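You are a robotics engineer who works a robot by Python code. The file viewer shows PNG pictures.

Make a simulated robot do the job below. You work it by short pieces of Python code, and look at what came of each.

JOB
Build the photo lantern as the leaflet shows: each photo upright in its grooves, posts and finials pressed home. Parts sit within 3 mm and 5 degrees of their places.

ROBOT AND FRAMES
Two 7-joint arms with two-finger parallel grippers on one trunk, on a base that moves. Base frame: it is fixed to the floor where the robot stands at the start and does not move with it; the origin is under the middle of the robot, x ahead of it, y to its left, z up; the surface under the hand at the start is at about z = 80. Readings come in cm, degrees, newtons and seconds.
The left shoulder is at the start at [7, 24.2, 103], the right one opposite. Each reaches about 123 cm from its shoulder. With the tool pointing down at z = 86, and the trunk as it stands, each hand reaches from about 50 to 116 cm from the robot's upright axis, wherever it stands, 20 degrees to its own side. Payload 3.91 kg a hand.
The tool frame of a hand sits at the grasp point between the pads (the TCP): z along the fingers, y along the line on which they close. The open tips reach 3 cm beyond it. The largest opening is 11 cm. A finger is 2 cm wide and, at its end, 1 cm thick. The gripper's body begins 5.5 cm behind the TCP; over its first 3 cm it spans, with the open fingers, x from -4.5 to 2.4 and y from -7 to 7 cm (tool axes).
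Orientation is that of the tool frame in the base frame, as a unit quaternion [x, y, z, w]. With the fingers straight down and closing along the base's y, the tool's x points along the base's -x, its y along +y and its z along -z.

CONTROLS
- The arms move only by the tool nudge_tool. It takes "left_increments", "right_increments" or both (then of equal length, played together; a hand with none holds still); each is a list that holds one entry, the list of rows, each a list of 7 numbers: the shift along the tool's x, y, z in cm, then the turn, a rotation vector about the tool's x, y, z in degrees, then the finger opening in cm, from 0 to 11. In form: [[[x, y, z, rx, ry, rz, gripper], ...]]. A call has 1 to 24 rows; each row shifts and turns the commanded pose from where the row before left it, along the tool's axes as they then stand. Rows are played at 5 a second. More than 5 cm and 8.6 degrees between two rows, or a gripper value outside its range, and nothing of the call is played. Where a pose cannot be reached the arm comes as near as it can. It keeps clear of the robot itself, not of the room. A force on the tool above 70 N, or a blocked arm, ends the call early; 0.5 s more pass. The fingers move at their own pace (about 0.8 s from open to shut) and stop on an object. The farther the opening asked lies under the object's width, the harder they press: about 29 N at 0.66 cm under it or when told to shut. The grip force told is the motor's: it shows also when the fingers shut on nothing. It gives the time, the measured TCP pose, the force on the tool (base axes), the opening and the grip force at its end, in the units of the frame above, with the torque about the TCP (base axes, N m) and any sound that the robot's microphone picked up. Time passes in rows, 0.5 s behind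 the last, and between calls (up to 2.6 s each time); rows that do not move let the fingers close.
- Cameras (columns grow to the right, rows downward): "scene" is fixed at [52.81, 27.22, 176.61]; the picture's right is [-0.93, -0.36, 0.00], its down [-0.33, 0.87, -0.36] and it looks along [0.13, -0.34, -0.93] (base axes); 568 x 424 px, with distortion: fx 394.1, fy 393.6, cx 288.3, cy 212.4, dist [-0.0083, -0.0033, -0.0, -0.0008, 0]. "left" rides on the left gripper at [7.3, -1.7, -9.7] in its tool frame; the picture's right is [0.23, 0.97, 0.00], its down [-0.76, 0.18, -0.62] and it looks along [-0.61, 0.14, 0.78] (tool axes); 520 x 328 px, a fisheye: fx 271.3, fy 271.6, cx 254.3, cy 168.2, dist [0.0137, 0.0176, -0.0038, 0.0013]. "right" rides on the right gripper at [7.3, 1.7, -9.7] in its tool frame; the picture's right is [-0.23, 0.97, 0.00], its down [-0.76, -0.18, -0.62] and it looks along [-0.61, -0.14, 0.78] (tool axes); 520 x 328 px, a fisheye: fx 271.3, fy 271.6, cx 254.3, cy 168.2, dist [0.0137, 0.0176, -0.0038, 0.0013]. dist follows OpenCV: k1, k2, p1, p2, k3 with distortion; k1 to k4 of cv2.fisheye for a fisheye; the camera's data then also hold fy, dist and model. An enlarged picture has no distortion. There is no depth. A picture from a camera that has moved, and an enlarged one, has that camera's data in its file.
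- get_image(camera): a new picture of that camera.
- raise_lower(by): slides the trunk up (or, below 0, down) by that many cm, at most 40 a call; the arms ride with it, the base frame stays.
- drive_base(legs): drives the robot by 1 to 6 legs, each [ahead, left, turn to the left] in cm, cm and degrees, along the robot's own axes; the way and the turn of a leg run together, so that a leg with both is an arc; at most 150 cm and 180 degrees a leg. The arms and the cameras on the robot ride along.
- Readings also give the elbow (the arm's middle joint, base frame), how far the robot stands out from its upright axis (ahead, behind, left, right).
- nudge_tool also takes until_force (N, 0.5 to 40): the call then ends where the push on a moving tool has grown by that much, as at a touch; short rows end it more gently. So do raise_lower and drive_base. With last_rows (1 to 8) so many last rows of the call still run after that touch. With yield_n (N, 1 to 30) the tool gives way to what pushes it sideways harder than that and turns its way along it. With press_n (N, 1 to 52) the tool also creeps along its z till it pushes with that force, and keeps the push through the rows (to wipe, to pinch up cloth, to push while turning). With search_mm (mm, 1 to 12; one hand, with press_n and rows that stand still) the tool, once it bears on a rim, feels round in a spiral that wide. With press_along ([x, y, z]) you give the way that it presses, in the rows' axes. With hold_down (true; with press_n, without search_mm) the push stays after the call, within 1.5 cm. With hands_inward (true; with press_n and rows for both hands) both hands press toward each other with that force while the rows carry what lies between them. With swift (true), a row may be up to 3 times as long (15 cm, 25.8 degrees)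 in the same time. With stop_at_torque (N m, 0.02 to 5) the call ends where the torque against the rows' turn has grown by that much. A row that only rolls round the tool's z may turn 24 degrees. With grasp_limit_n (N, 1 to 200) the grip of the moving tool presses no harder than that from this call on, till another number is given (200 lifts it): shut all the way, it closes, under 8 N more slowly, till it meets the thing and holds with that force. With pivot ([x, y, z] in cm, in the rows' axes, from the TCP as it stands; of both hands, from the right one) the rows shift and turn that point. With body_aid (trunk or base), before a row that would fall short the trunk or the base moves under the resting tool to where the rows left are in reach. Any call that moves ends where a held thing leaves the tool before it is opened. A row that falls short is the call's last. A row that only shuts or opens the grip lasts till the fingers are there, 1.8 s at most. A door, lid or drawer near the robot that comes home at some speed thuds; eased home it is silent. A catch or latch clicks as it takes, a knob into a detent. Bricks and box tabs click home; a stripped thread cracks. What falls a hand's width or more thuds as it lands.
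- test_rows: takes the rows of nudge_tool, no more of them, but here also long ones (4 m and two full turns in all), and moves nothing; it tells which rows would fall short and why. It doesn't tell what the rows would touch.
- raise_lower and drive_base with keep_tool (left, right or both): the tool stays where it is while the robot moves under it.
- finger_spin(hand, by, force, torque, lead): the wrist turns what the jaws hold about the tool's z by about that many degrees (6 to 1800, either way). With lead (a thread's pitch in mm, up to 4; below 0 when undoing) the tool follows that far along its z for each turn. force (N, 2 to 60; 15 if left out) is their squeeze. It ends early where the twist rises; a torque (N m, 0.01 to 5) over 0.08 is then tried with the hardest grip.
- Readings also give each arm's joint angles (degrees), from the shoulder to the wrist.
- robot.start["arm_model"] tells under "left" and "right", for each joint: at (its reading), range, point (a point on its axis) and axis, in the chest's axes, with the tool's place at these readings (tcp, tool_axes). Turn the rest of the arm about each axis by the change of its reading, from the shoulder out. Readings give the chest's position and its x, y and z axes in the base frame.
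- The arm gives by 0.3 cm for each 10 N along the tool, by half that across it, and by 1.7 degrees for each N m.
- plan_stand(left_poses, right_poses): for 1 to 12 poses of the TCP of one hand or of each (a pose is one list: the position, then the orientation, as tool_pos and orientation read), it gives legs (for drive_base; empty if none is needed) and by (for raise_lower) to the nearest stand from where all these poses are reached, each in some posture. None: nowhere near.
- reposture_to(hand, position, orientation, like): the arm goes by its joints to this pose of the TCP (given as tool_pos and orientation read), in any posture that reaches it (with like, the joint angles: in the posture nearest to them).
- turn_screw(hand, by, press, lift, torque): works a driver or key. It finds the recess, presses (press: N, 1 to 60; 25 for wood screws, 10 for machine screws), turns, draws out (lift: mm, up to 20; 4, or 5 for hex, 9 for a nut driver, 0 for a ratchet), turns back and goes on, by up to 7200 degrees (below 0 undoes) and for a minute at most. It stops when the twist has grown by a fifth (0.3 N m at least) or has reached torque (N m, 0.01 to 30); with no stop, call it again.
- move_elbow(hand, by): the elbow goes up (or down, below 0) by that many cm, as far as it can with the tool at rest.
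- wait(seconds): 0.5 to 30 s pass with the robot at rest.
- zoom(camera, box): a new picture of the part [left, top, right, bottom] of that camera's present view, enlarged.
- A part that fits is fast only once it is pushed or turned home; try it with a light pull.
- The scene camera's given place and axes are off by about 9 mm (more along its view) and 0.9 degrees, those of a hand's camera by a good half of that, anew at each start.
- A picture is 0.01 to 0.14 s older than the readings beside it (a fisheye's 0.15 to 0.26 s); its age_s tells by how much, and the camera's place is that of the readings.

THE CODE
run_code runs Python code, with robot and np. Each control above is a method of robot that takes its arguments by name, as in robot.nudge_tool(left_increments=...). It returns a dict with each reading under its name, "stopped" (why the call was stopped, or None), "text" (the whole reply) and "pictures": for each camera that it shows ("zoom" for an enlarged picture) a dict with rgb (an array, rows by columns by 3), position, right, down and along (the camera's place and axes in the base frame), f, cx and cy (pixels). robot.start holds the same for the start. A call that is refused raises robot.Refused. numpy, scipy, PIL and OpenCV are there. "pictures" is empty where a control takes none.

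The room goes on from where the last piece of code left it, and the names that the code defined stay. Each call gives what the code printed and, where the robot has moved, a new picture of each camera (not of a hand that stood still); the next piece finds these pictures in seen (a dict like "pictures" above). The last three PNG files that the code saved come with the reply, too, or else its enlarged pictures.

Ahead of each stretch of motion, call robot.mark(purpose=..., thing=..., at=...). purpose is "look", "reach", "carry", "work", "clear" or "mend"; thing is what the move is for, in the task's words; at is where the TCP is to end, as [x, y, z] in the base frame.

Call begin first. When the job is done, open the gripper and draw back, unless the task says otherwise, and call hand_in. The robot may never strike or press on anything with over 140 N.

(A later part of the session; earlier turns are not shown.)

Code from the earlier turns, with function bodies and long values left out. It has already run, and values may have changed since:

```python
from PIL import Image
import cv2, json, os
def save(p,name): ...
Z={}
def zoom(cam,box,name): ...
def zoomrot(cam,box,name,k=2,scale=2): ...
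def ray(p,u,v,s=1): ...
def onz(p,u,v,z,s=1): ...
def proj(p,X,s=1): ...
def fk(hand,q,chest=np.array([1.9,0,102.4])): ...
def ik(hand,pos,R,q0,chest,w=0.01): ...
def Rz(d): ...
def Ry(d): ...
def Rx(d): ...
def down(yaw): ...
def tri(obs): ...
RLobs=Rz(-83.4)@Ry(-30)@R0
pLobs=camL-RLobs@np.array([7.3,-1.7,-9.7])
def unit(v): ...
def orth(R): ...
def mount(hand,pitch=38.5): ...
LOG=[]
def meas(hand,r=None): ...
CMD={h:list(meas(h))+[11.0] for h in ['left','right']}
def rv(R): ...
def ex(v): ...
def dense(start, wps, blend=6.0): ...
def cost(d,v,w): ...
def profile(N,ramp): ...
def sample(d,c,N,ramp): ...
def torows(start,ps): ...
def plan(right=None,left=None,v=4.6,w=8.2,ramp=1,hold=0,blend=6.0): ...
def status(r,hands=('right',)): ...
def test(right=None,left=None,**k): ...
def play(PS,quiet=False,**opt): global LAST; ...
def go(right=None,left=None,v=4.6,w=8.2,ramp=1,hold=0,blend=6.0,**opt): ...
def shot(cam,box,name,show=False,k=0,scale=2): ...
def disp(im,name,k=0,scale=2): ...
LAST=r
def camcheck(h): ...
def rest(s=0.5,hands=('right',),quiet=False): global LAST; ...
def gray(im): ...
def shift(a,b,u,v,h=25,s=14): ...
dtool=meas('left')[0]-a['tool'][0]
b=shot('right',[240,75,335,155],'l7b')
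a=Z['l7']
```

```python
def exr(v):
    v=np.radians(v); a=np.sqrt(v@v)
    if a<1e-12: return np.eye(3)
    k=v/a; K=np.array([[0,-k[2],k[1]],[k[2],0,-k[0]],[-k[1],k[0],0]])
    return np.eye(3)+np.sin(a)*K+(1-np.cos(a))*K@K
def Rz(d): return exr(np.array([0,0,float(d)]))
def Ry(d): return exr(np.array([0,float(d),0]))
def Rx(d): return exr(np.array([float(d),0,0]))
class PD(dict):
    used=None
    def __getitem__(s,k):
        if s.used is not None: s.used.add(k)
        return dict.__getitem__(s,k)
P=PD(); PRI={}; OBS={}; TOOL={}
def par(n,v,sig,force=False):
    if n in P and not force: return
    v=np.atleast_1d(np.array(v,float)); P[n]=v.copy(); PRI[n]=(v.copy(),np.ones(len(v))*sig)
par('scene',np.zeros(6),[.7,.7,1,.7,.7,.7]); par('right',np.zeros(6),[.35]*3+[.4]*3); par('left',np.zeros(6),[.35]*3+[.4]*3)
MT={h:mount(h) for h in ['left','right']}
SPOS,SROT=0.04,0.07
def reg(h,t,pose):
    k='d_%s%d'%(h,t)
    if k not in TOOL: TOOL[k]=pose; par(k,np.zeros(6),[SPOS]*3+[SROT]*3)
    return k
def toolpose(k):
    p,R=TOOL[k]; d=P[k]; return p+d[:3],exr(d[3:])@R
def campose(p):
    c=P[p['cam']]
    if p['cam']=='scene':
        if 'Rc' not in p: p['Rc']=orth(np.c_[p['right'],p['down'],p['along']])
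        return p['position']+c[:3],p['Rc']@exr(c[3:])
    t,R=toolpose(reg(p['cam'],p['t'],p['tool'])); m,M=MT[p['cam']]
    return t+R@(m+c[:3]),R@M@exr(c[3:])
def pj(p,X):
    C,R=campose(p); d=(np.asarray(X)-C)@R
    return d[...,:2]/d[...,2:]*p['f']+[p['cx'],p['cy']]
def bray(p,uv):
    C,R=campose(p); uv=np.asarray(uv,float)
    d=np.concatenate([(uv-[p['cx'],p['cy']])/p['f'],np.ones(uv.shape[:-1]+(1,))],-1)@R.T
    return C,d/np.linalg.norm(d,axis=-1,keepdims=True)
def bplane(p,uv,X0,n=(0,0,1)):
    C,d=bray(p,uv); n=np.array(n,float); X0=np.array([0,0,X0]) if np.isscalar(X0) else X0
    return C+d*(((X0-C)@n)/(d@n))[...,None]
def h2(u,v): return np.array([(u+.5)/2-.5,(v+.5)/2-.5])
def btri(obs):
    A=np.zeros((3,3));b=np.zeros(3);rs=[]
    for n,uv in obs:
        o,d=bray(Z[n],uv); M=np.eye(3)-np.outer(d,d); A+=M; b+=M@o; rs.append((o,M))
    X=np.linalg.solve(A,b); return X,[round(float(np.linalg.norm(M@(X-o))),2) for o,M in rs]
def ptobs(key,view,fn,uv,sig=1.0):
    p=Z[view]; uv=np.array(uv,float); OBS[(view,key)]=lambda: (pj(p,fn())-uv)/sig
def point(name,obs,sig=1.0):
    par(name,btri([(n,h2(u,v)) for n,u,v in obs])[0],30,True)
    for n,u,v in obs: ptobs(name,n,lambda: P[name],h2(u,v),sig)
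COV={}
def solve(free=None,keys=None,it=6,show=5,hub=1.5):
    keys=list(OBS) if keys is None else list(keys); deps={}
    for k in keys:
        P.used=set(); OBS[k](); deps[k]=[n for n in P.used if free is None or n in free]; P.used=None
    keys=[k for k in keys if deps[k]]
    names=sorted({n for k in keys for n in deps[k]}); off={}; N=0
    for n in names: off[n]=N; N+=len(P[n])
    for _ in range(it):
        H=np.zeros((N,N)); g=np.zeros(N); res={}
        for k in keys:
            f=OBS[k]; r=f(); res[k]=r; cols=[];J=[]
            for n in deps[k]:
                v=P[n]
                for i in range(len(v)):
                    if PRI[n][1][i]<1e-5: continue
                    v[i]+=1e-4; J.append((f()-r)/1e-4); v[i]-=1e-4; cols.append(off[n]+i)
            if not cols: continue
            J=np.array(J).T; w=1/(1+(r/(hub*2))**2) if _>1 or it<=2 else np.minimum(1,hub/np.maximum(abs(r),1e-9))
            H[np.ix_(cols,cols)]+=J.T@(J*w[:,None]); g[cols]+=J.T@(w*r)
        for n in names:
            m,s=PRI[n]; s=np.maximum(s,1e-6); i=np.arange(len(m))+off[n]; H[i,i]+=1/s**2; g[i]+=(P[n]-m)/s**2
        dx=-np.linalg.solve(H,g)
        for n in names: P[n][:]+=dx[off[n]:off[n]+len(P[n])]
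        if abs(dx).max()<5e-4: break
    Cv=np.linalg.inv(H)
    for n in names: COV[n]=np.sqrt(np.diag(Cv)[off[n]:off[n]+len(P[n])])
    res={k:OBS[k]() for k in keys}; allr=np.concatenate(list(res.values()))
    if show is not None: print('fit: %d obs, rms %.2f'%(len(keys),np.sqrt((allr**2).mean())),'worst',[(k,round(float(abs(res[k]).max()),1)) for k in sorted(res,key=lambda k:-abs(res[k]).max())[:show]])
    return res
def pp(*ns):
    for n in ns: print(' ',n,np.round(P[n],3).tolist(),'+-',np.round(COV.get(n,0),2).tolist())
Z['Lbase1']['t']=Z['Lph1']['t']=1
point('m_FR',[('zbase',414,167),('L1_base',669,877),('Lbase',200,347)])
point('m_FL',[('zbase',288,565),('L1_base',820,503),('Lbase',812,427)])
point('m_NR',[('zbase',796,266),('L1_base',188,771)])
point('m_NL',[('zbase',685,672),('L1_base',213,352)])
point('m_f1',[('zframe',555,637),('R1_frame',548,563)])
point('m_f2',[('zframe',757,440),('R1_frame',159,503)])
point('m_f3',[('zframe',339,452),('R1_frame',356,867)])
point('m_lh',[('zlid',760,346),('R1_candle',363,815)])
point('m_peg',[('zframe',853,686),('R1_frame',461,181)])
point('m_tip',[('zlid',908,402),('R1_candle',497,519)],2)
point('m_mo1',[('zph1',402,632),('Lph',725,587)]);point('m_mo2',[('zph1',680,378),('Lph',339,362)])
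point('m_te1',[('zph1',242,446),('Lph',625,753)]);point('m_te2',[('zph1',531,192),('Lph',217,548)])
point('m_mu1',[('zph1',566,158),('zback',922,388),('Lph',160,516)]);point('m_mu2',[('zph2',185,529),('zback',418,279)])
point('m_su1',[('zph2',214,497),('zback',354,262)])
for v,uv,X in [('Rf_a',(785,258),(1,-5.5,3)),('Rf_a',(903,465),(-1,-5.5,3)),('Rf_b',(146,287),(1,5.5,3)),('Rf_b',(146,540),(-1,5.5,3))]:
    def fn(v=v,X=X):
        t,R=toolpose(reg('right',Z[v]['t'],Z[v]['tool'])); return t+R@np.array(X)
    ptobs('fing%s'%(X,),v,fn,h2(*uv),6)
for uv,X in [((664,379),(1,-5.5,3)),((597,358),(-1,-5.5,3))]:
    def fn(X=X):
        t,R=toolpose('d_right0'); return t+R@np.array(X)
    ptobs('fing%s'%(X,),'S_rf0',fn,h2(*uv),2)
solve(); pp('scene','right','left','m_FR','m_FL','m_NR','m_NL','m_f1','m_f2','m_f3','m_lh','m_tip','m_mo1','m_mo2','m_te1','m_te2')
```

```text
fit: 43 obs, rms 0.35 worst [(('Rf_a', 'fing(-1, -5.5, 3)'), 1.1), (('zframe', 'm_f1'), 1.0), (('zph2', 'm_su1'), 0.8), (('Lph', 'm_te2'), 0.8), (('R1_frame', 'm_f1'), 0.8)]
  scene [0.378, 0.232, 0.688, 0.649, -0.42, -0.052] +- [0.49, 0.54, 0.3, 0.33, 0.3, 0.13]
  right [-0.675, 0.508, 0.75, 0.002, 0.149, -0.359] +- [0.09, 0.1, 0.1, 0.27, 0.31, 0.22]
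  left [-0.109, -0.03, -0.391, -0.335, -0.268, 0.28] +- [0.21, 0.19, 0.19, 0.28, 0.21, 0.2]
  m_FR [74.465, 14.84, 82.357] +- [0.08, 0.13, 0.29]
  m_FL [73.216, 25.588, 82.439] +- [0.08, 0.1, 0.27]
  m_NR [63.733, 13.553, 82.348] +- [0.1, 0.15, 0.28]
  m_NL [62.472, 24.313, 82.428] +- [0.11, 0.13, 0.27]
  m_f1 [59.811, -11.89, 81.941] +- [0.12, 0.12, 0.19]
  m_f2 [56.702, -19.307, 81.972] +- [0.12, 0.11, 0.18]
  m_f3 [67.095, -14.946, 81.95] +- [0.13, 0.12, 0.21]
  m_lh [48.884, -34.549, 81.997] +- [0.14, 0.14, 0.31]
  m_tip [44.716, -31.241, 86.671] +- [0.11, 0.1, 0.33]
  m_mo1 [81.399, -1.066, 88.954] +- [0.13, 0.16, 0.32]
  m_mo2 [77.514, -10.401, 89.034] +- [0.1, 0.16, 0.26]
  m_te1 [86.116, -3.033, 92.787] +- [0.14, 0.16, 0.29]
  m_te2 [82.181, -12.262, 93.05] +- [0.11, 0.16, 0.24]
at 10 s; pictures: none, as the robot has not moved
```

```python
def fimg(p):
    if 'F' not in p: p['F']=cv2.GaussianBlur(np.asarray(p['rgb']).astype(np.float32),(0,0),0.6)
    return p['F']
def samp(im,uv): return cv2.remap(im,uv[...,0].astype(np.float32),uv[...,1].astype(np.float32),cv2.INTER_CUBIC,borderMode=cv2.BORDER_REPLICATE)
def inimg(p,uv,m=3):
    h,w=p['rgb'].shape[:2]; return (uv[...,0]>m)&(uv[...,0]<w-1-m)&(uv[...,1]>m)&(uv[...,1]<h-1-m)
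def peaks(p,c,n,rng,pol,half=2,minc=2.5):
    # c: Nx2 centres, n: Nx2 normals; gives the offset of the edge along n
    s=np.arange(-rng-1,rng+1.01,0.25); t=np.c_[-n[:,1],n[:,0]]; k=np.arange(-half,half+1)
    G=c[:,None,None,:]+k[None,:,None,None]*t[:,None,None,:]+s[None,None,:,None]*n[:,None,None,:]
    V=samp(fimg(p),G.reshape(-1,len(s),2)).reshape(len(c),len(k),len(s),3).mean(1)
    D=(V[:,4:]-V[:,:-4]); ss=s[2:-2]
    m=np.sqrt((D**2).mean(-1)) if not pol else (np.maximum(pol*D.mean(-1),0) if np.isscalar(pol) else np.maximum(D@unit(pol)/1.7,0))
    i=(m*np.exp(-0.5*(ss/(rng*0.9))**2)).argmax(1); out=np.zeros(len(c)); ok=np.zeros(len(c),bool)
    for j,ii in enumerate(i):
        while 0<ii<len(ss)-1 and m[j,ii+1]>m[j,ii]: ii+=1
        while 0<ii<len(ss)-1 and m[j,ii-1]>m[j,ii]: ii-=1
        if 0<ii<len(ss)-1 and m[j,ii]>minc:
            l,cc,r=m[j,ii-1:ii+2]; out[j]=ss[ii]+0.125*(l-r)/min(l-2*cc+r,-1e-9); ok[j]=True
    return out,ok
def find_edge(p,A,B,rng=4,trim=0.12,pol=0,inner=None,minfrac=0.5,minc=2.5):
    C,R=campose(p)
    if (A-C)@R[:,2]<1 or (B-C)@R[:,2]<1: return None
    a,b=pj(p,A),pj(p,B); L=np.linalg.norm(b-a)
    if L<7 or L>2e4: return None
    t=(b-a)/L; n=np.array([-t[1],t[0]])
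    if inner is not None and (pj(p,inner)-a)@n>0: n=-n   # n points away from the inner point
    s=np.arange(L*trim+1,L*(1-trim)-1,max(1.5,min(L,500)/60)); c=a+s[:,None]*t; k=inimg(p,c,rng+2)
    if k.sum()<3: return None
    s,c=s[k],c[k]; o,ok=peaks(p,c,np.tile(n,(len(c),1)),rng,pol,half=1 if L<40 else 3,minc=minc)
    if ok.sum()<max(3,minfrac*len(c)): return None
    s,o=s[ok],o[ok]; best=None; rs=np.random.RandomState(0)
    for _ in range(40):
        i,j=rs.choice(len(s),2,replace=False); sl=(o[j]-o[i])/(s[j]-s[i])
        if abs(sl)>0.08: continue
        inl=abs(o-o[i]-sl*(s-s[i]))<0.45
        if best is None or inl.sum()>best.sum(): best=inl
    if best is None or best.sum()<max(3,minfrac*len(c)): return None
    s,o=s[best],o[best]; k=np.polyfit(s,o,1); e=np.array([np.percentile(s,12),np.percentile(s,88)])
    return a+e[:,None]*t+np.polyval(k,e)[:,None]*n
def lineres(p,A,B,pts):
    C,R=campose(p); l=np.cross(A-C,B-C)@R; l=l/np.hypot(l[0],l[1])
    return (pts[:,0]-p['cx'])*l[0]+(pts[:,1]-p['cy'])*l[1]+p['f']*l[2]
DRAW={}
def pxsig(p,X,mm=0.12,px=0.3): return np.hypot(px,mm/10*p['f']/np.linalg.norm(X-campose(p)[0]))
def edge(view,key,fn,mm=0.12,**k):
    p=Z[view]; A,B=fn(); pts=find_edge(p,A,B,**k); OBS.pop((view,key),None); DRAW.pop((view,key),None)
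    if pts is None: return False
    sig=pxsig(p,(A+B)/2,mm); OBS[(view,key)]=lambda: lineres(p,*fn(),pts)/sig; DRAW[(view,key)]=pts; return True
def cpts(c,r,R,th): return c+r*(np.cos(th)[:,None]*R[:,0]+np.sin(th)[:,None]*R[:,1])
def circle(view,key,fn,rng=4,pol=0,arc=(0,360),mm=0.12,N=24,minc=2.5):
    p=Z[view]; c,r,R=fn(); th=np.radians(np.linspace(*arc,N,endpoint=False)); OBS.pop((view,key),None); DRAW.pop((view,key),None)
    u=pj(p,cpts(c,r,R,th)); t=pj(p,cpts(c,r,R,th+0.01))-u; n=np.c_[t[:,1],-t[:,0]]; n/=np.linalg.norm(n,axis=1)[:,None]
    n*=np.sign(((u-pj(p,c))*n).sum(1))[:,None]; k=inimg(p,u,rng+2)
    if k.sum()<5: return False
    th,u,n=th[k],u[k],n[k]; o,ok=peaks(p,u,n,rng,pol,half=1,minc=minc)
    if ok.sum()<5: return False
    th,n=th[ok],n[ok]; pts=u[ok]+o[ok,None]*n; sig=pxsig(p,c,mm)*np.sqrt(max(1,len(th)/8))
    OBS[(view,key)]=lambda: ((pj(p,cpts(*fn(),th))-pts)*n).sum(1)/sig; DRAW[(view,key)]=pts; return True
def overlay(view,segs=(),name=None,crop=None,scale=2,k=0,ret=False):
    p=Z[view]; im=cv2.resize(np.asarray(p['rgb']),None,fx=scale,fy=scale,interpolation=cv2.INTER_CUBIC)
    S=lambda u:tuple(int(round(x)) for x in np.clip(((np.asarray(u)+.5)*scale-.5)*8,-1e6,1e6))
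    for poly in segs:
        u=pj(p,np.array(poly))
        for a,b in zip(u[:-1],u[1:]): cv2.line(im,S(a),S(b),(0,255,0),1,cv2.LINE_AA,3)
    for (v,key),pts in DRAW.items():
        if v==view and (v,key) in OBS:
            for u in pts: cv2.circle(im,S(u),16,(255,0,255),-1,cv2.LINE_AA,3)
    if crop: im=im[crop[1]*scale:crop[3]*scale,crop[0]*scale:crop[2]*scale]
    im=np.ascontiguousarray(np.rot90(im,k))
    if ret: return im
    Image.fromarray(im).save((name or 'ov_'+view)+'.png')
def match(va,vb,X0,n,uv,h=13,s=7,thr=0.8):
    a,b=Z[va],Z[vb]; g=np.stack(np.meshgrid(np.arange(-h-s,h+s+1),np.arange(-h-s,h+s+1)),-1)+uv
    ub=pj(b,bplane(a,g.astype(float),X0,n))
    if not inimg(b,ub[s:-s,s:-s],1).all() or not inimg(a,g[s:-s,s:-s],0).all(): return None
    B=samp(fimg(b),ub).mean(-1); A=fimg(a)[uv[1]-h:uv[1]+h+1,uv[0]-h:uv[0]+h+1].mean(-1)
    m=cv2.matchTemplate(B,A,cv2.TM_CCOEFF_NORMED); j,i=np.unravel_index(m.argmax(),m.shape)
    if m.max()<thr or not(0<i<2*s and 0<j<2*s): return None
    gx=(m[j,i+1]-m[j,i-1])/2; gy=(m[j+1,i]-m[j-1,i])/2; hxy=(m[j+1,i+1]+m[j-1,i-1]-m[j+1,i-1]-m[j-1,i+1])/4
    Hs=np.array([[m[j,i+1]+m[j,i-1]-2*m[j,i],hxy],[hxy,m[j+1,i]+m[j-1,i]-2*m[j,i]]])
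    if np.linalg.eigvalsh(Hs).max()>-0.015: return None
    d=np.array([i-s,j-s])-np.linalg.solve(Hs,[gx,gy])
    return pj(b,bplane(a,uv+d,X0,n))
lbl=btri([('zall',h2(365,429)),('Lph',h2(986,838))]); ltl=btri([('zall',h2(205,263)),('z_leaf_r',(452,416))]); lbr=btri([('zph2',h2(270,337)),('z_leaf_r',(60,169))])
print(lbl,ltl,lbr)
LN=unit(np.cross(lbr[0]-lbl[0],ltl[0]-lbl[0])); LX=lbl[0]
def patches(va,vbs,X0,n,inside,tag,nmax=25,s=10,md=40):
    a=Z[va]; g=fimg(a).mean(-1); cnt={}
    for i,c in enumerate(cv2.goodFeaturesToTrack(g,200,0.03,md,blockSize=9)[:,0].astype(int)):
        X=bplane(a,c,X0,n)
        if not inside(X): continue
        ms=[(vb,match(va,vb,X0,n,c,s=s)) for vb in vbs]; ms=[m for m in ms if m[1] is not None]
        if not ms: continue
        nm='%s_%s_%d'%(tag,va,i); par(nm,X,5,True); ptobs(nm,va,lambda nm=nm:P[nm],c,0.4); seen_=set()
        for vb,u in ms:
            kk=(Z[vb]['cam'],Z[vb]['t'])
            if kk in seen_: continue
            seen_.add(kk); ptobs(nm,vb,lambda nm=nm:P[nm],u,0.5); cnt[vb]=cnt.get(vb,0)+1
        nmax-=1
        if nmax==0: break
    print(va,cnt)
e1=unit(lbr[0]-lbl[0]); e2=np.cross(LN,e1)
inleaf=lambda X: 1<(X-LX)@e1<np.linalg.norm(lbr[0]-lbl[0])-1 and 1.5<abs((X-LX)@e2)<28
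for va in ['S_leaf1','S_leaf2','S_leaf3']:
    patches(va,['l4','l8','l7','l5','l3','lfin','l10','l9','labove','Lph','Lf_a','L1_leaf','L1_ph'],LX,LN,inleaf,'lf',nmax=16,s=14)
solve(); pp('scene','right','left','d_right0','d_left0','d_left2','d_right2')
```

```text
(array([93.56,  1.91, 79.32]), [0.15, 0.15]) (array([107.38,  -2.05, 106.35]), [0.03, 0.03]) (array([ 81.93, -39.03,  78.93]), [0.14, 0.14])
S_leaf1 {'L1_leaf': 9, 'Lph': 6, 'l10': 1, 'l5': 1}
S_leaf2 {'L1_leaf': 3, 'Lph': 10, 'l5': 5, 'lfin': 1, 'l10': 2}
S_leaf3 {'l8': 4, 'l7': 4, 'Lph': 5, 'L1_leaf': 6, 'lfin': 2, 'l3': 5}
fit: 152 obs, rms 0.29 worst [(('zph2', 'm_mu2'), 2.0), (('zframe', 'm_f1'), 1.1), (('Lph', 'm_te2'), 1.1), (('zph1', 'm_mu1'), 1.1), (('Rf_a', 'fing(-1, -5.5, 3)'), 1.0)]
  scene [0.562, 0.555, 0.556, 0.821, -0.195, -0.062] +- [0.26, 0.23, 0.19, 0.18, 0.13, 0.08]
  right [-0.671, 0.43, 0.748, 0.061, 0.437, -0.307] +- [0.07, 0.07, 0.08, 0.19, 0.15, 0.13]
  left [0.174, -0.139, -0.381, -0.613, -0.228, 0.188] +- [0.11, 0.09, 0.14, 0.11, 0.1, 0.12]
  d_right0 [-0.035, 0.006, -0.013, 0.012, 0.038, 0.034] +- [0.04, 0.04, 0.04, 0.07, 0.07, 0.06]
  d_left0 [0.011, -0.001, -0.002, 0.014, -0.04, -0.018] +- [0.04, 0.04, 0.04, 0.07, 0.07, 0.06]
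  d_left2 [-0.003, 0.015, -0.001, 0.02, 0.016, 0.003] +- [0.04, 0.04, 0.04, 0.07, 0.07, 0.06]
  d_right2 [0.025, -0.022, 0.013, -0.018, -0.033, -0.025] +- [0.04, 0.04, 0.04, 0.07, 0.07, 0.07]
at 10 s; pictures: none, as the robot has not moved
```

```python
def pose4(n):
    v=P[n]; return v[:3],Rz(v[3])
def pose6(n):
    v=P[n]; return v[:3],Rz(v[5])@Ry(v[4])@Rx(v[3])
def sq(c,h,z=0): return [np.array([c[0]+a*h,c[1]+b*h,z]) for a,b in [(1,1),(-1,1),(-1,-1),(1,-1),(1,1)]]
CORN={'FL':(1,1),'NL':(-1,1),'NR':(-1,-1),'FR':(1,-1)}
def W(pose,X): t,R=pose; return t+np.asarray(X)@R.T
Hm=np.array([P['m_'+k] for k in CORN]); c0=Hm.mean(0); d=Hm[0]+Hm[3]-Hm[1]-Hm[2]
par('base',np.r_[c0,np.degrees(np.arctan2(d[1],d[0]))],[3,3,3,5],True)
par('S',5.4,.2); par('bh',0.45,.1); par('bW',7.45,.2); par('br',2.0,.2)
f1,f2,f3=P['m_f1'],P['m_f2'],P['m_f3']; d=f3-f1
par('frame',np.r_[(f2+f3)/2,np.degrees(np.arctan2(d[1],d[0]))],[3,3,3,5],True)
par('fh',0.73,.1); par('fi',3.95,.2); par('fW',6.7,.2)
Rt=Rz(P['frame'][3]); par('lid',np.r_[P['m_lh']+Rt@[5.4,5.4,0],P['frame'][3]],[3,3,3,5],True); par('lr',0.38,.1); par('lW',6.9,.2)
def sqedges(view,tag,posef,cf,hn,rng=4,pol=0,mm=0.12,sides=range(4),trim=0.15):
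    n=0
    for i in sides:
        def fn(i=i):
            s=W(posef(),sq(cf(),P[hn][0])); return s[i],s[i+1]
        n+=edge(view,'%s%d'%(tag,i),fn,mm=mm,rng=rng,pol=pol,inner=W(posef(),np.r_[cf(),0]),trim=trim)
    return n
def see_base(view,name='base',rng=4,holes=CORN,rim=True):
    pf=lambda: pose4(name); n=0
    for k in holes: n+=sqedges(view,name+k,pf,lambda k=k:np.array(CORN[k])*P['S'][0],'bh',rng,pol=1)
    if rim: n+=circle(view,name+'rim',lambda:(pf()[0],P['br'][0],np.eye(3)),rng,pol=1,mm=0.2)
    return n
def see_frame(view,name='frame',rng=4,posef=pose4):
    pf=lambda: posef(name); n=0
    for k in CORN: n+=sqedges(view,name+k,pf,lambda k=k:np.array(CORN[k])*P['S'][0],'fh',rng)
    n+=sqedges(view,name+'in',pf,lambda:np.zeros(2),'fi',rng); return n
def see_lid(view,name='lid',rng=4,posef=pose4,holes=CORN):
    pf=lambda: posef(name); n=0
    for k in holes: n+=circle(view,name+k,lambda k=k:(W(pf(),np.r_[np.array(CORN[k])*P['S'][0],0]),P['lr'][0],pf()[1]),rng,pol=1,N=16)
    return n
def basesegs(name='base'):
    po=pose4(name); th=np.linspace(0,2*np.pi,40)
    return [W(po,sq(np.array(c)*P['S'][0],P['bh'][0])) for c in CORN.values()]+[cpts(po[0],P['br'][0],np.eye(3),th),W(po,sq((0,0),P['bW'][0]))]
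def framesegs(name='frame',posef=pose4):
    po=posef(name); return [W(po,sq(np.array(c)*P['S'][0],P['fh'][0])) for c in CORN.values()]+[W(po,sq((0,0),P[h][0])) for h in ['fi','fW']]
for rng in [5,2.5]:
    print([see_base(v,rng=rng) for v in ['S_base','L1_base','Lbase']],[see_frame(v,rng=rng) for v in ['zframe','R1_frame','R1_fin']],[see_lid(v,rng=rng) for v in ['zlid','R1_candle','R1_lid']])
    solve()
pp('scene','right','left','base','S','bh','br','frame','fh','fi','lid','lr','m_tip')
overlay('S_base',basesegs(),crop=(80,0,480,421)); overlay('R1_frame',framesegs(),crop=(0,140,400,500))
```

```text
[17, 17, 9] [20, 11, 5] [4, 1, 3]
fit: 239 obs, rms 1.09 worst [(('zframe', 'framein1'), 15.0), (('R1_lid', 'lidNR'), 7.7), (('R1_candle', 'lidNR'), 5.9), (('Lbase', 'baseFL2'), 3.2), (('zframe', 'frameFR0'), 2.4)]
[17, 17, 9] [20, 12, 5] [4, 1, 3]
fit: 240 obs, rms 0.57 worst [(('Lbase', 'baseFL2'), 3.1), (('S_base', 'baseNL0'), 2.3), (('S_base', 'baseNL2'), 2.0), (('zph2', 'm_mu2'), 2.0), (('S_base', 'baseNR0'), 2.0)]
  scene [0.335, 0.435, 0.49, 0.823, -0.342, -0.086] +- [0.12, 0.1, 0.12, 0.06, 0.07, 0.05]
  right [-0.604, 0.484, 0.737, -0.11, 0.376, -0.414] +- [0.05, 0.05, 0.07, 0.08, 0.08, 0.07]
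  left [0.292, -0.204, -0.354, -0.725, -0.182, 0.22] +- [0.06, 0.05, 0.1, 0.07, 0.08, 0.07]
  base [68.431, 19.472, 82.097, 6.741] +- [0.04, 0.05, 0.08, 0.06]
  S [5.432] +- [0.01]
  bh [0.484] +- [0.0]
  br [1.996] +- [0.0]
  frame [61.839, -17.095, 82.141, -22.306] +- [0.04, 0.05, 0.08, 0.06]
  fh [0.764] +- [0.0]
  fi [4.007] +- [0.01]
  lid [55.938, -31.538, 82.252, -22.228] +- [0.05, 0.06, 0.08, 0.06]
  lr [0.404] +- [0.0]
  m_tip [44.682, -31.223, 86.875] +- [0.08, 0.08, 0.22]
at 10 s; pictures: ov_S_base.png, ov_R1_frame.png
```

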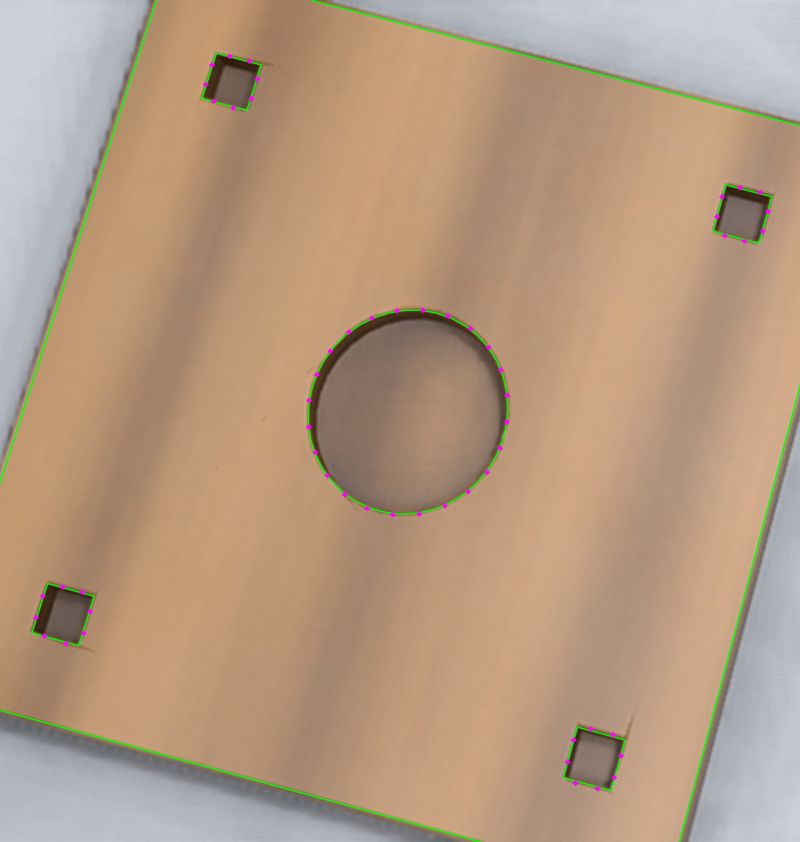

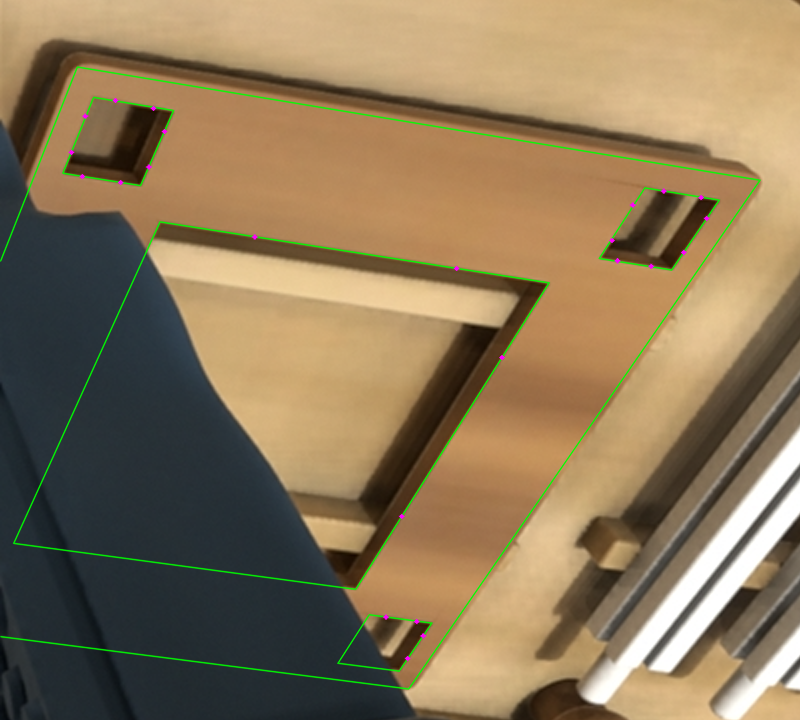

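```python
par('candle',[44.68,-31.22,80.5,85.3],[1,1,1,1],True); par('cr',1.9,.2,True)
def azim(view,c):
    C=campose(Z[view])[0]; d=C-c; return np.degrees(np.arctan2(d[1],d[0]))
def sil(view,c,ax,r,z0,z1,side):
    C=campose(Z[view])[0]; d=C-c; d=d-ax*(d@ax); D=np.linalg.norm(d); d/=D; t=np.cross(ax,d); k=r/D
    o=c+r*(k*d+side*np.sqrt(1-k*k)*t); return o+ax*z0,o+ax*z1
UP=np.array([0,0,1.])
def see_candle(view,rng=4,name='candle'):
    c=lambda i:np.r_[P[name][:2],P[name][i]]; a=azim(view,c(3)); n=0
    n+=circle(view,name+'top',lambda:(c(3),P['cr'][0],np.eye(3)),rng,arc=(a+100,a+260),mm=0.25)
    n+=circle(view,name+'bot',lambda:(c(2),P['cr'][0],np.eye(3)),rng,arc=(a-75,a+80),mm=0.25)
    for s in (1,-1): n+=edge(view,name+'s%d'%s,lambda s=s:sil(view,c(2),UP,P['cr'][0],0,P[name][3]-P[name][2],s),rng=rng,mm=0.25)
    return n
for rng in [12,5,3]:
    print([see_candle(v,rng/(1 if v[0]=='R' else 2)+1) for v in ['zlid','R1_candle']]); solve(free=['candle','cr'],show=3)
pp('candle','cr')
th=np.linspace(0,2*np.pi,50)
cs=[cpts(np.r_[P['candle'][:2],P['candle'][i]],P['cr'][0],np.eye(3),th) for i in (2,3)]
a=overlay('R1_candle',cs,crop=(140,70,380,350),ret=True); b=overlay('zlid',cs,crop=(370,160,510,300),scale=4,ret=True)
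Image.fromarray(np.hstack([a,b])).save('ov.png')
test(right=[([44.7,-31.2,86],down(0),6.5)])
```

```text
[4, 4]
fit: 8 obs, rms 0.68 worst [(('zlid', 'candlebot'), 4.7), (('R1_candle', 'candlebot'), 1.0), (('zlid', 'candles-1'), 0.8)]
[4, 4]
fit: 8 obs, rms 0.31 worst [(('R1_candle', 'candlebot'), 1.1), (('zlid', 'candles-1'), 0.7), (('zlid', 'candlebot'), 0.5)]
[4, 4]
fit: 8 obs, rms 0.31 worst [(('R1_candle', 'candlebot'), 1.0), (('zlid', 'candles-1'), 0.7), (('zlid', 'candlebot'), 0.6)]
  candle [44.671, -31.222, 80.727, 84.998] +- [0.01, 0.01, 0.03, 0.03]
  cr [1.89] +- [0.01]
5 rows: every row is in reach
at 10 s; pictures: scene, ov.png
```

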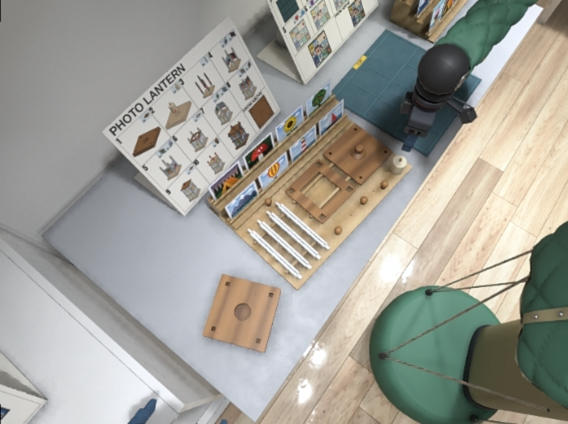

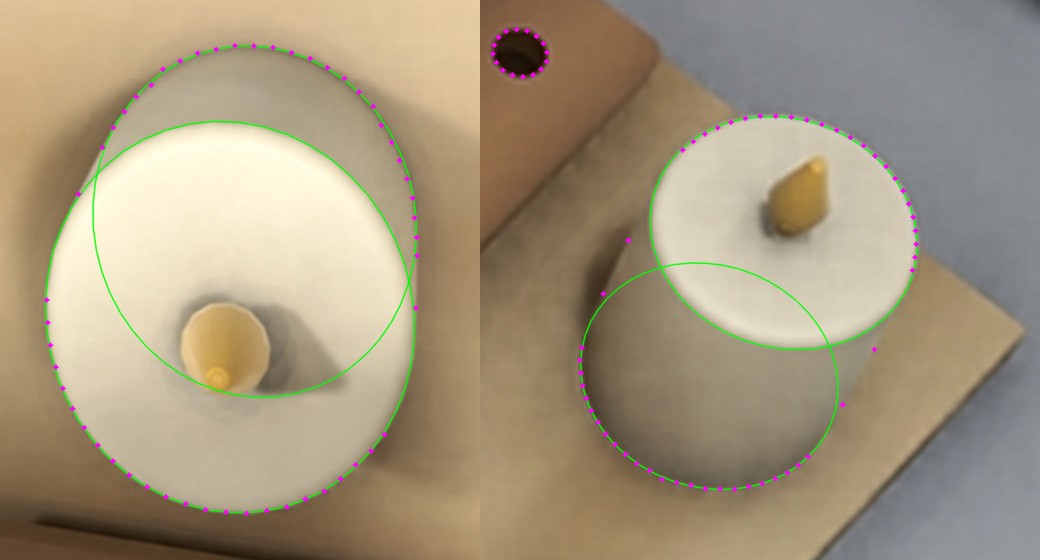

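```python
CMD['right'][0],CMD['right'][1]=meas('right')
robot.mark(purpose='reach',thing='candle',at=[44.67,-31.22,86.0])
r=go(right=[([44.67,-31.22,90.5],down(0),6.0)],hold=1)
```

```text
t=10.8 r p=[ 44.54 -31.37  90.49] dp=[-0.13 -0.15 -0.01] dr=[-0.34 -0.23  0.46] F=[0.0, 0.4, 0.0] T=[0.01, 0.01, 0.02] w=5.99 g=0.1 q=[55, 75, -81, 141, -115, 82, -113]  | right joints allow a turn about the tool's z of: [290.0, -60.0]
at 11 s; pictures: scene, right
```

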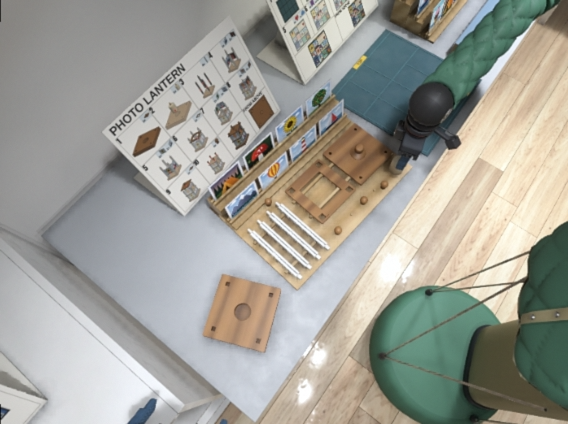

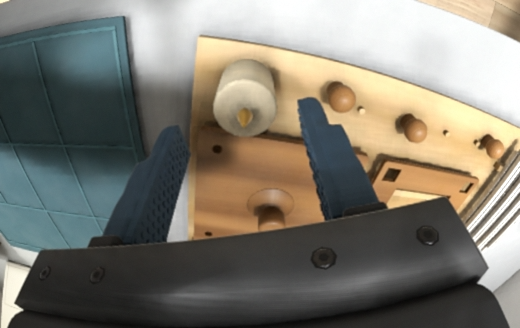

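```python
def rawpx(cam,X):
    p=dict(robot.start['pictures'][cam]); p['cam']=cam; p['t']=len(LOG)
    if cam!='scene': p['tool']=meas(cam)
    C,R=campose(p); d=(np.asarray(X)-C)@R; x=d[:2]/d[2]; r=np.linalg.norm(x); k=p['dist']
    if cam=='scene': x=x*(1+k[0]*r*r+k[1]*r**4)
    else:
        t=np.arctan2(np.linalg.norm(d[:2]),d[2]); x=unit(d[:2])*t*(1+k[0]*t**2+k[1]*t**4+k[2]*t**6+k[3]*t**8)
    return x*[p['f'],p['fy']]+[p['cx'],p['cy']]
def look(cam,X,name,half=45,show=False,k=0,scale=2):
    u=rawpx(cam,X); Wd,Ht=(568,424) if cam=='scene' else (520,328); hx,hy=(half,half*0.745) if cam=='scene' else (half,half)
    u=np.clip(u,[hx,hy],[Wd-hx,Ht-hy])
    return shot(cam,[u[0]-hx,u[1]-hy,u[0]+hx,u[1]+hy],name,show,k,scale)
rest()
look('right',[44.67,-31.22,83],'R2_candle',55); look('right',W(pose4('lid'),[0,-4,0]),'R2_lid',75); look('right',W(pose4('frame'),[-5,0,0]),'R2_frame',60)
for rng in [8,4]:
    print(see_candle('R2_candle',rng+3),see_lid('R2_lid',rng=rng,holes=['NR','FR']),see_frame('R2_frame',rng=rng)); solve(show=4)
pp('scene','right','left','base','candle','cr','d_right0','d_right2','d_right3'); camcheck('right')
cs=[cpts(np.r_[P['candle'][:2],P['candle'][i]],P['cr'][0],np.eye(3),th) for i in (2,3)]
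overlay('R2_candle',cs,scale=1)
```

```text
t=11.3 r p=[ 44.55 -31.37  90.52] dp=[-0.12 -0.15  0.02] dr=[-0.34 -0.23  0.46] F=[-0.5, -0.7, -0.5] T=[-0.01, 0.0, 0.0] w=5.99 g=0.1 q=[55, 75, -81, 141, -115, 82, -113]  
4 2 9
fit: 263 obs, rms 0.54 worst [(('Lbase', 'baseFL2'), 3.1), (('S_base', 'baseNL0'), 2.3), (('zframe', 'frameNL0'), 2.1), (('S_base', 'baseNL2'), 2.1)]
4 2 9
fit: 263 obs, rms 0.53 worst [(('Lbase', 'baseFL2'), 3.2), (('S_base', 'baseNL0'), 2.3), (('zframe', 'frameNL0'), 2.1), (('S_base', 'baseNL2'), 2.1)]
  scene [0.354, 0.397, 0.499, 0.806, -0.342, -0.111] +- [0.12, 0.09, 0.11, 0.06, 0.07, 0.05]
  right [-0.618, 0.465, 0.747, -0.087, 0.447, -0.393] +- [0.05, 0.05, 0.07, 0.07, 0.06, 0.06]
  left [0.285, -0.217, -0.354, -0.723, -0.165, 0.21] +- [0.06, 0.05, 0.09, 0.07, 0.07, 0.07]
  base [68.429, 19.463, 82.102, 6.765] +- [0.04, 0.05, 0.08, 0.06]
  candle [44.689, -31.245, 80.708, 85.001] +- [0.05, 0.05, 0.08, 0.08]
  cr [1.89] +- [0.01]
  d_right0 [-0.029, 0.025, -0.027, 0.038, 0.047, 0.012] +- [0.03, 0.03, 0.04, 0.06, 0.06, 0.05]
  d_right2 [0.017, -0.061, 0.047, -0.128, -0.044, 0.014] +- [0.03, 0.03, 0.03, 0.05, 0.05, 0.04]
  d_right3 [-0.01, 0.036, -0.02, 0.084, 0.001, -0.011] +- [0.03, 0.03, 0.03, 0.05, 0.06, 0.05]
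right cam in tool [ 7.37  1.64 -9.79] [0.08 0.03 0.04]
at 11 s; pictures: scene, ov_R2_candle.png
```

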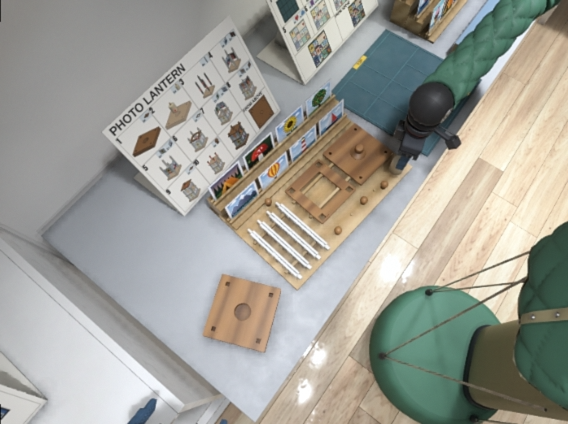

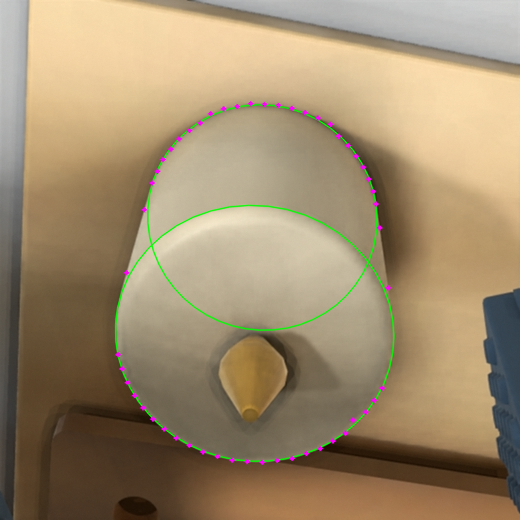

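```python
def sync(h='right'): CMD[h][0],CMD[h][1]=meas(h)
def addgrip(PS,g,h='right',n=1):
    p,R,_=PS[h][-1]; PS[h]+=[(p,R,g)]*n; return PS
sync()
PS=addgrip(plan(right=[([44.69,-31.24,86.0],down(0),6.0)],v=2.0,hold=1),0.0)
r=play(PS,grasp_limit_n=18)
rest()
look('right',[44.67,-31.22,83],'R3_candle',65,True,scale=1)
```

```text
t=13.7 r p=[ 44.48 -31.13  86.16] dp=[-0.21  0.11  0.16] dr=[-0. -0. -0.] F=[0.4, 0.6, 0.0] T=[-0.02, 0.04, 0.02] w=3.64 g=17.5 q=[52, 73, -82, 139, -120, 79, -112]  | right joints allow a turn about the tool's z of: [290.0, -60.0]
t=14.2 r p=[ 44.45 -31.14  86.16] dp=[-0.24  0.1   0.16] dr=[-0. -0. -0.] F=[-0.6, 0.1, 0.8] T=[-0.01, 0.0, 0.01] w=3.64 g=16.7 q=[52, 74, -82, 139, -120, 79, -112]
at 14 s; pictures: scene, right, R3_candle.png
```

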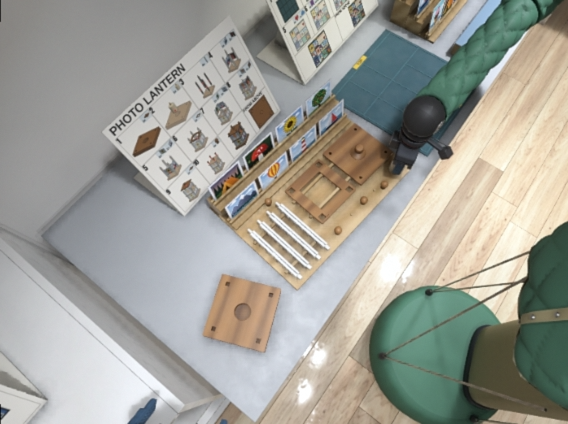

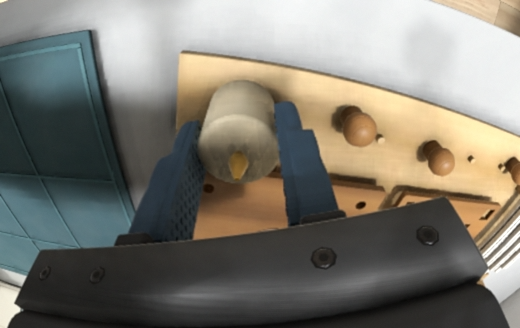

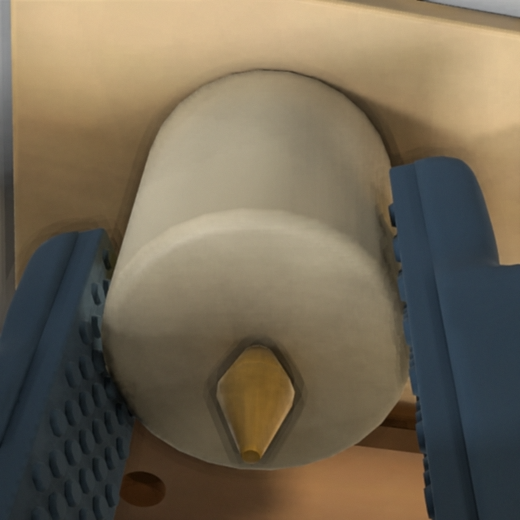

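```python
look('right',W(pose4('frame'),[-5,0,0]),'R3_frame',60); look('right',W(pose4('lid'),[0,-4,0]),'R3_lid',75)
print(see_frame('R3_frame',rng=6),see_lid('R3_lid',rng=6,holes=['NR','NL'])); solve(show=2); pp('d_right4'); camcheck('right')
sync(); p0=CMD['right'][0].copy()
tgt=np.array([68.43-0.22,19.46,88.5])
wp=[(p0+[0.3,0,7],down(0),0.0,4),(tgt+[-3,-7,6],down(0),0.0,6),(tgt,down(0),0.0)]
test(right=wp)
robot.mark(purpose='carry',thing='candle',at=[68.2,19.46,86.4])
r=go(right=wp,hold=1); rest()
look('right',[68.43,19.46,84],'R4_candle',70,True,scale=1); look('left',[68.43,19.46,83],'L4_base',55,True,k=2,scale=1); camcheck('right')
```

```text
5 1
fit: 269 obs, rms 0.54 worst [(('Lbase', 'baseFL2'), 3.1), (('R3_lid', 'lidNR'), 3.0)]
  d_right4 [0.06, -0.031, -0.004, 0.025, -0.024, -0.122] +- [0.03, 0.03, 0.03, 0.05, 0.07, 0.05]
right cam in tool [ 7.25  1.73 -9.73] [-0.12  0.09  0.15]
15 rows: every row is in reach
t=17.8 r p=[68.48 19.34 89.02] dp=[ 0.27 -0.12  0.52] dr=[ 0.   -0.11  0.  ] F=[0.4, 0.3, -0.6] T=[-0.01, 0.01, -0.02] w=3.64 g=16.8 q=[67, 10, -84, 94, -113, 93, -98]  | right joints allow a turn about the tool's z of: [290.0, -70.0]
t=18.3 r p=[68.32 19.27 88.87] dp=[ 0.11 -0.19  0.37] dr=[0. 0. 0.] F=[0.1, -0.1, -0.6] T=[0.0, -0.02, -0.01] w=3.64 g=16.8 q=[67, 10, -84, 94, -113, 93, -98]  
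right cam in tool [ 7.3   1.69 -9.8 ] [-0.01  0.06  0.17]
at 18 s; pictures: scene, right, R4_candle.png, L4_base.png
```

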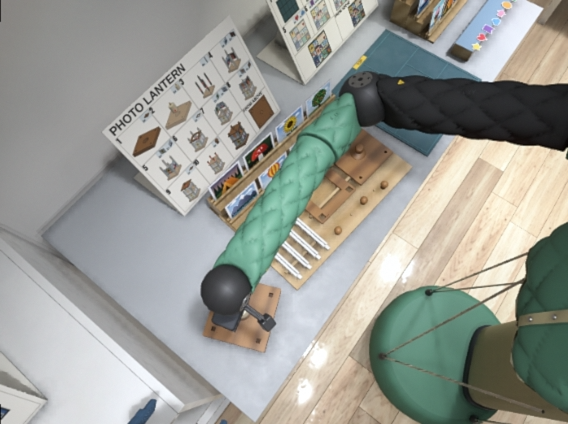

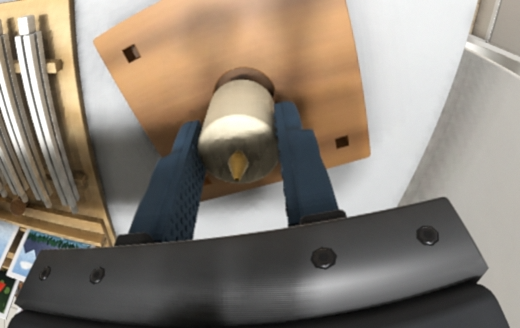

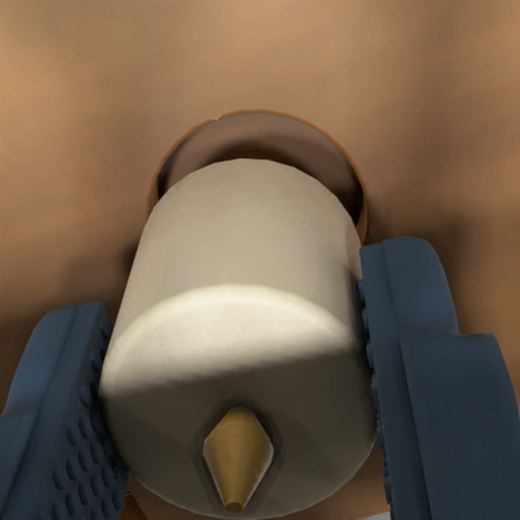

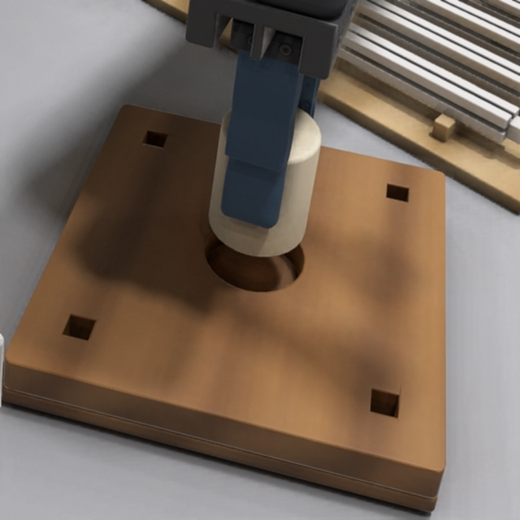

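```python
rest(0.5,('right','left'))
def tick(): LOG.append({k:v for k,v in LAST.items() if k!='pictures'})
tick()
look('right',[68.43,19.46,84],'R4_candle',70); look('left',[68.43,19.46,83],'L4_base',55)
pb=pose4('base')
for k in ['NR','FL']: look('right',W(pb,np.r_[np.array(CORN[k])*5.43,0]),'R4_'+k,45)
look('right',[66,3,82.5],'R4_posts',100)
for rng in [10,4]:
    print(see_base('R4_NR',rng=rng,holes=['NR'],rim=False),see_base('R4_FL',rng=rng,holes=['FL'],rim=False),see_base('L4_base',rng=rng/2+1,rim=False))
    a=azim('R4_candle',pb[0]); circle('R4_candle','rim',lambda:(pose4('base')[0],P['br'][0],np.eye(3)),rng,pol=1,arc=(a-75,a+75),mm=0.2)
    solve(show=3)
kR='d_right%d'%len(LOG); kL='d_left%d'%len(LOG); pp('right','left','base',kR,kL)
t,R=toolpose(kR); par('candle2',[t[0]+0.2,t[1],t[2]-5.45,t[2]-1.16],1,True)
for rng in [10,4]:
    see_candle('R4_candle',rng,'candle2'); see_candle('L4_base',rng/2+1,'candle2'); OBS.pop(('L4_base','candle2top'),0); solve(free=['candle2'],show=3)
pp('candle2'); print('offset to recess',P['base'][:2]-P['candle2'][:2],'in tool',R.T@(P['candle2'][:3]-t))
cs=[cpts(np.r_[P['candle2'][:2],P['candle2'][i]],P['cr'][0],np.eye(3),th) for i in (2,3)]+basesegs()
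Image.fromarray(np.hstack([overlay('R4_candle',cs,scale=1,ret=True),overlay('L4_base',cs,scale=1,k=2,ret=True)])).save('ov.png')
```

```text
t=18.8 r p=[68.32 19.24 88.87] dp=[ 0.11 -0.22  0.37] dr=[0. 0. 0.] F=[-0.1, -0.4, -0.2] T=[0.01, 0.0, 0.05] w=3.64 g=16.9 q=[67, 10, -84, 94, -113, 93, -98] l p=[ 66.08  41.2  108.34] dp=[-0.19  0.1   0.09] dr=[0.11 0.12 0.08] F=[-0.4, -0.8, -0.7] T=[-0.01, 0.01, -0.02] w=11.00 g=0.1 q=[68, 78, -68, 115, 108, -72, -50]  
2 3 16
fit: 291 obs, rms 0.61 worst [(('Lbase', 'baseFL2'), 3.6), (('R3_lid', 'lidNR'), 3.0), (('S_base', 'baseNL0'), 2.6)]
4 4 16
fit: 294 obs, rms 0.61 worst [(('Lbase', 'baseFL2'), 3.7), (('R4_NR', 'baseNR2'), 3.2), (('R3_lid', 'lidNR'), 3.0)]
  right [-0.659, 0.456, 0.779, -0.065, 0.448, -0.373] +- [0.04, 0.04, 0.06, 0.06, 0.05, 0.05]
  left [0.322, -0.239, -0.196, -0.737, -0.179, 0.176] +- [0.05, 0.05, 0.08, 0.06, 0.06, 0.05]
  base [68.392, 19.417, 81.998, 6.807] +- [0.03, 0.04, 0.07, 0.04]
  d_right6 [0.057, 0.042, 0.052, 0.038, -0.017, -0.009] +- [0.03, 0.03, 0.03, 0.06, 0.07, 0.05]
  d_left6 [0.007, -0.012, -0.014, 0.01, -0.018, -0.026] +- [0.03, 0.03, 0.03, 0.05, 0.05, 0.05]
fit: 7 obs, rms 0.62 worst [(('R4_candle', 'candle2top'), 2.4), (('R4_candle', 'candle2s-1'), 1.8), (('L4_base', 'candle2s1'), 0.8)]
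fit: 7 obs, rms 0.42 worst [(('R4_candle', 'candle2top'), 1.6), (('R4_candle', 'candle2s-1'), 1.6), (('L4_base', 'candle2s1'), 0.7)]
  candle2 [68.512, 19.231, 83.473, 87.786] +- [0.01, 0.01, 0.02, 0.02]
offset to recess [-0.12  0.19] in tool [-0.13 -0.05  5.45]
at 19 s; pictures: scene, ov.png
```

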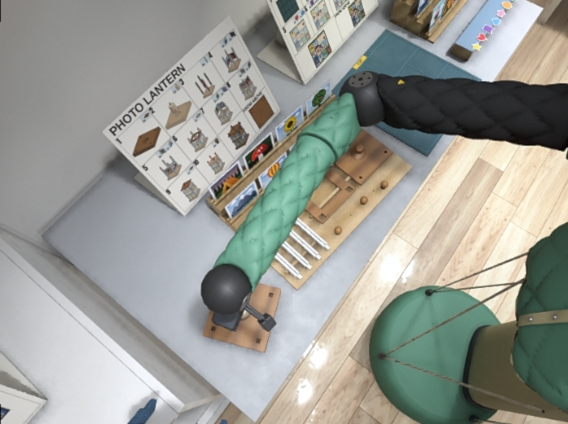

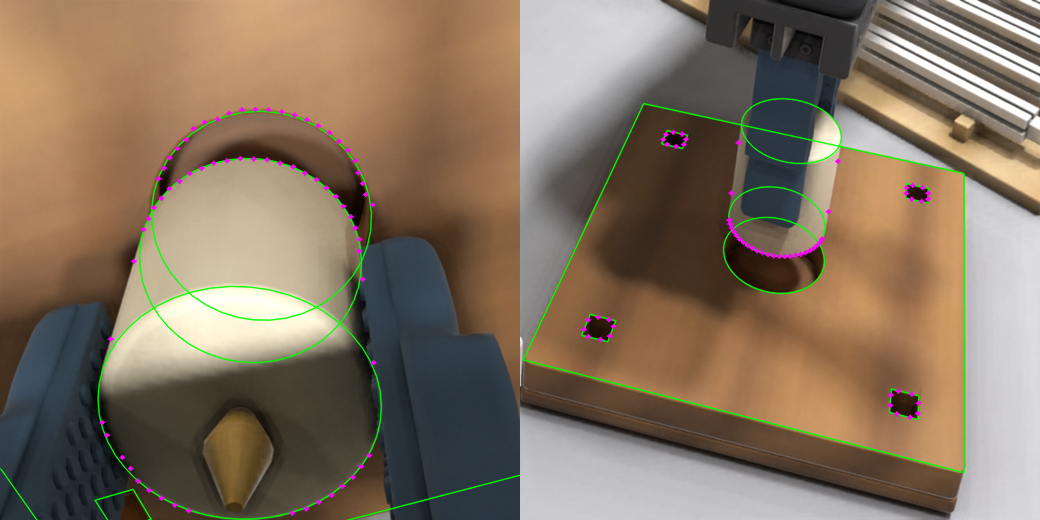

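```python
sync(); p0=CMD['right'][0].copy(); d=np.array([-0.12,0.19,0])
r=go(right=[(p0+d+[0,0,-0.8],down(0),0.0,0.2),(p0+d+[0,0,-3.3],down(0),0.0)],v=0.35,until_force=4)
rest()
look('left',[68.43,19.46,83],'L5_base',55,True,k=2,scale=1)
```

```text
t=21.3 r p=[68.37 19.48 86.27] dp=[0.17 0.05 0.7 ] dr=[0.   0.11 0.  ] F=[-1.1, -0.3, -1.0] T=[0.02, 0.02, 0.01] w=3.64 g=16.5 q=[65, 10, -84, 92, -115, 92, -99] 
STOPPED: stopped in row 10 (right hand): the force on the tool changed by as much as was asked; the commanded pose now lies on the row's line, as far along as the tool got | right joints allow a turn about the tool's z of: [290.0, -70.0] / stopped in row 10 (right hand): the force on the tool changed by as much as was asked; the commanded pose now lies on the row's line, as far along as the tool got
t=21.8 r p=[68.37 19.46 86.29] dp=[ 0.   -0.02  0.02] dr=[ 0.   -0.11  0.  ] F=[0.5, 0.2, -0.3] T=[0.05, 0.06, 0.0] w=3.64 g=16.8 q=[65, 10, -84, 92, -115, 92, -99]
at 22 s; pictures: scene, right, L5_base.png
```

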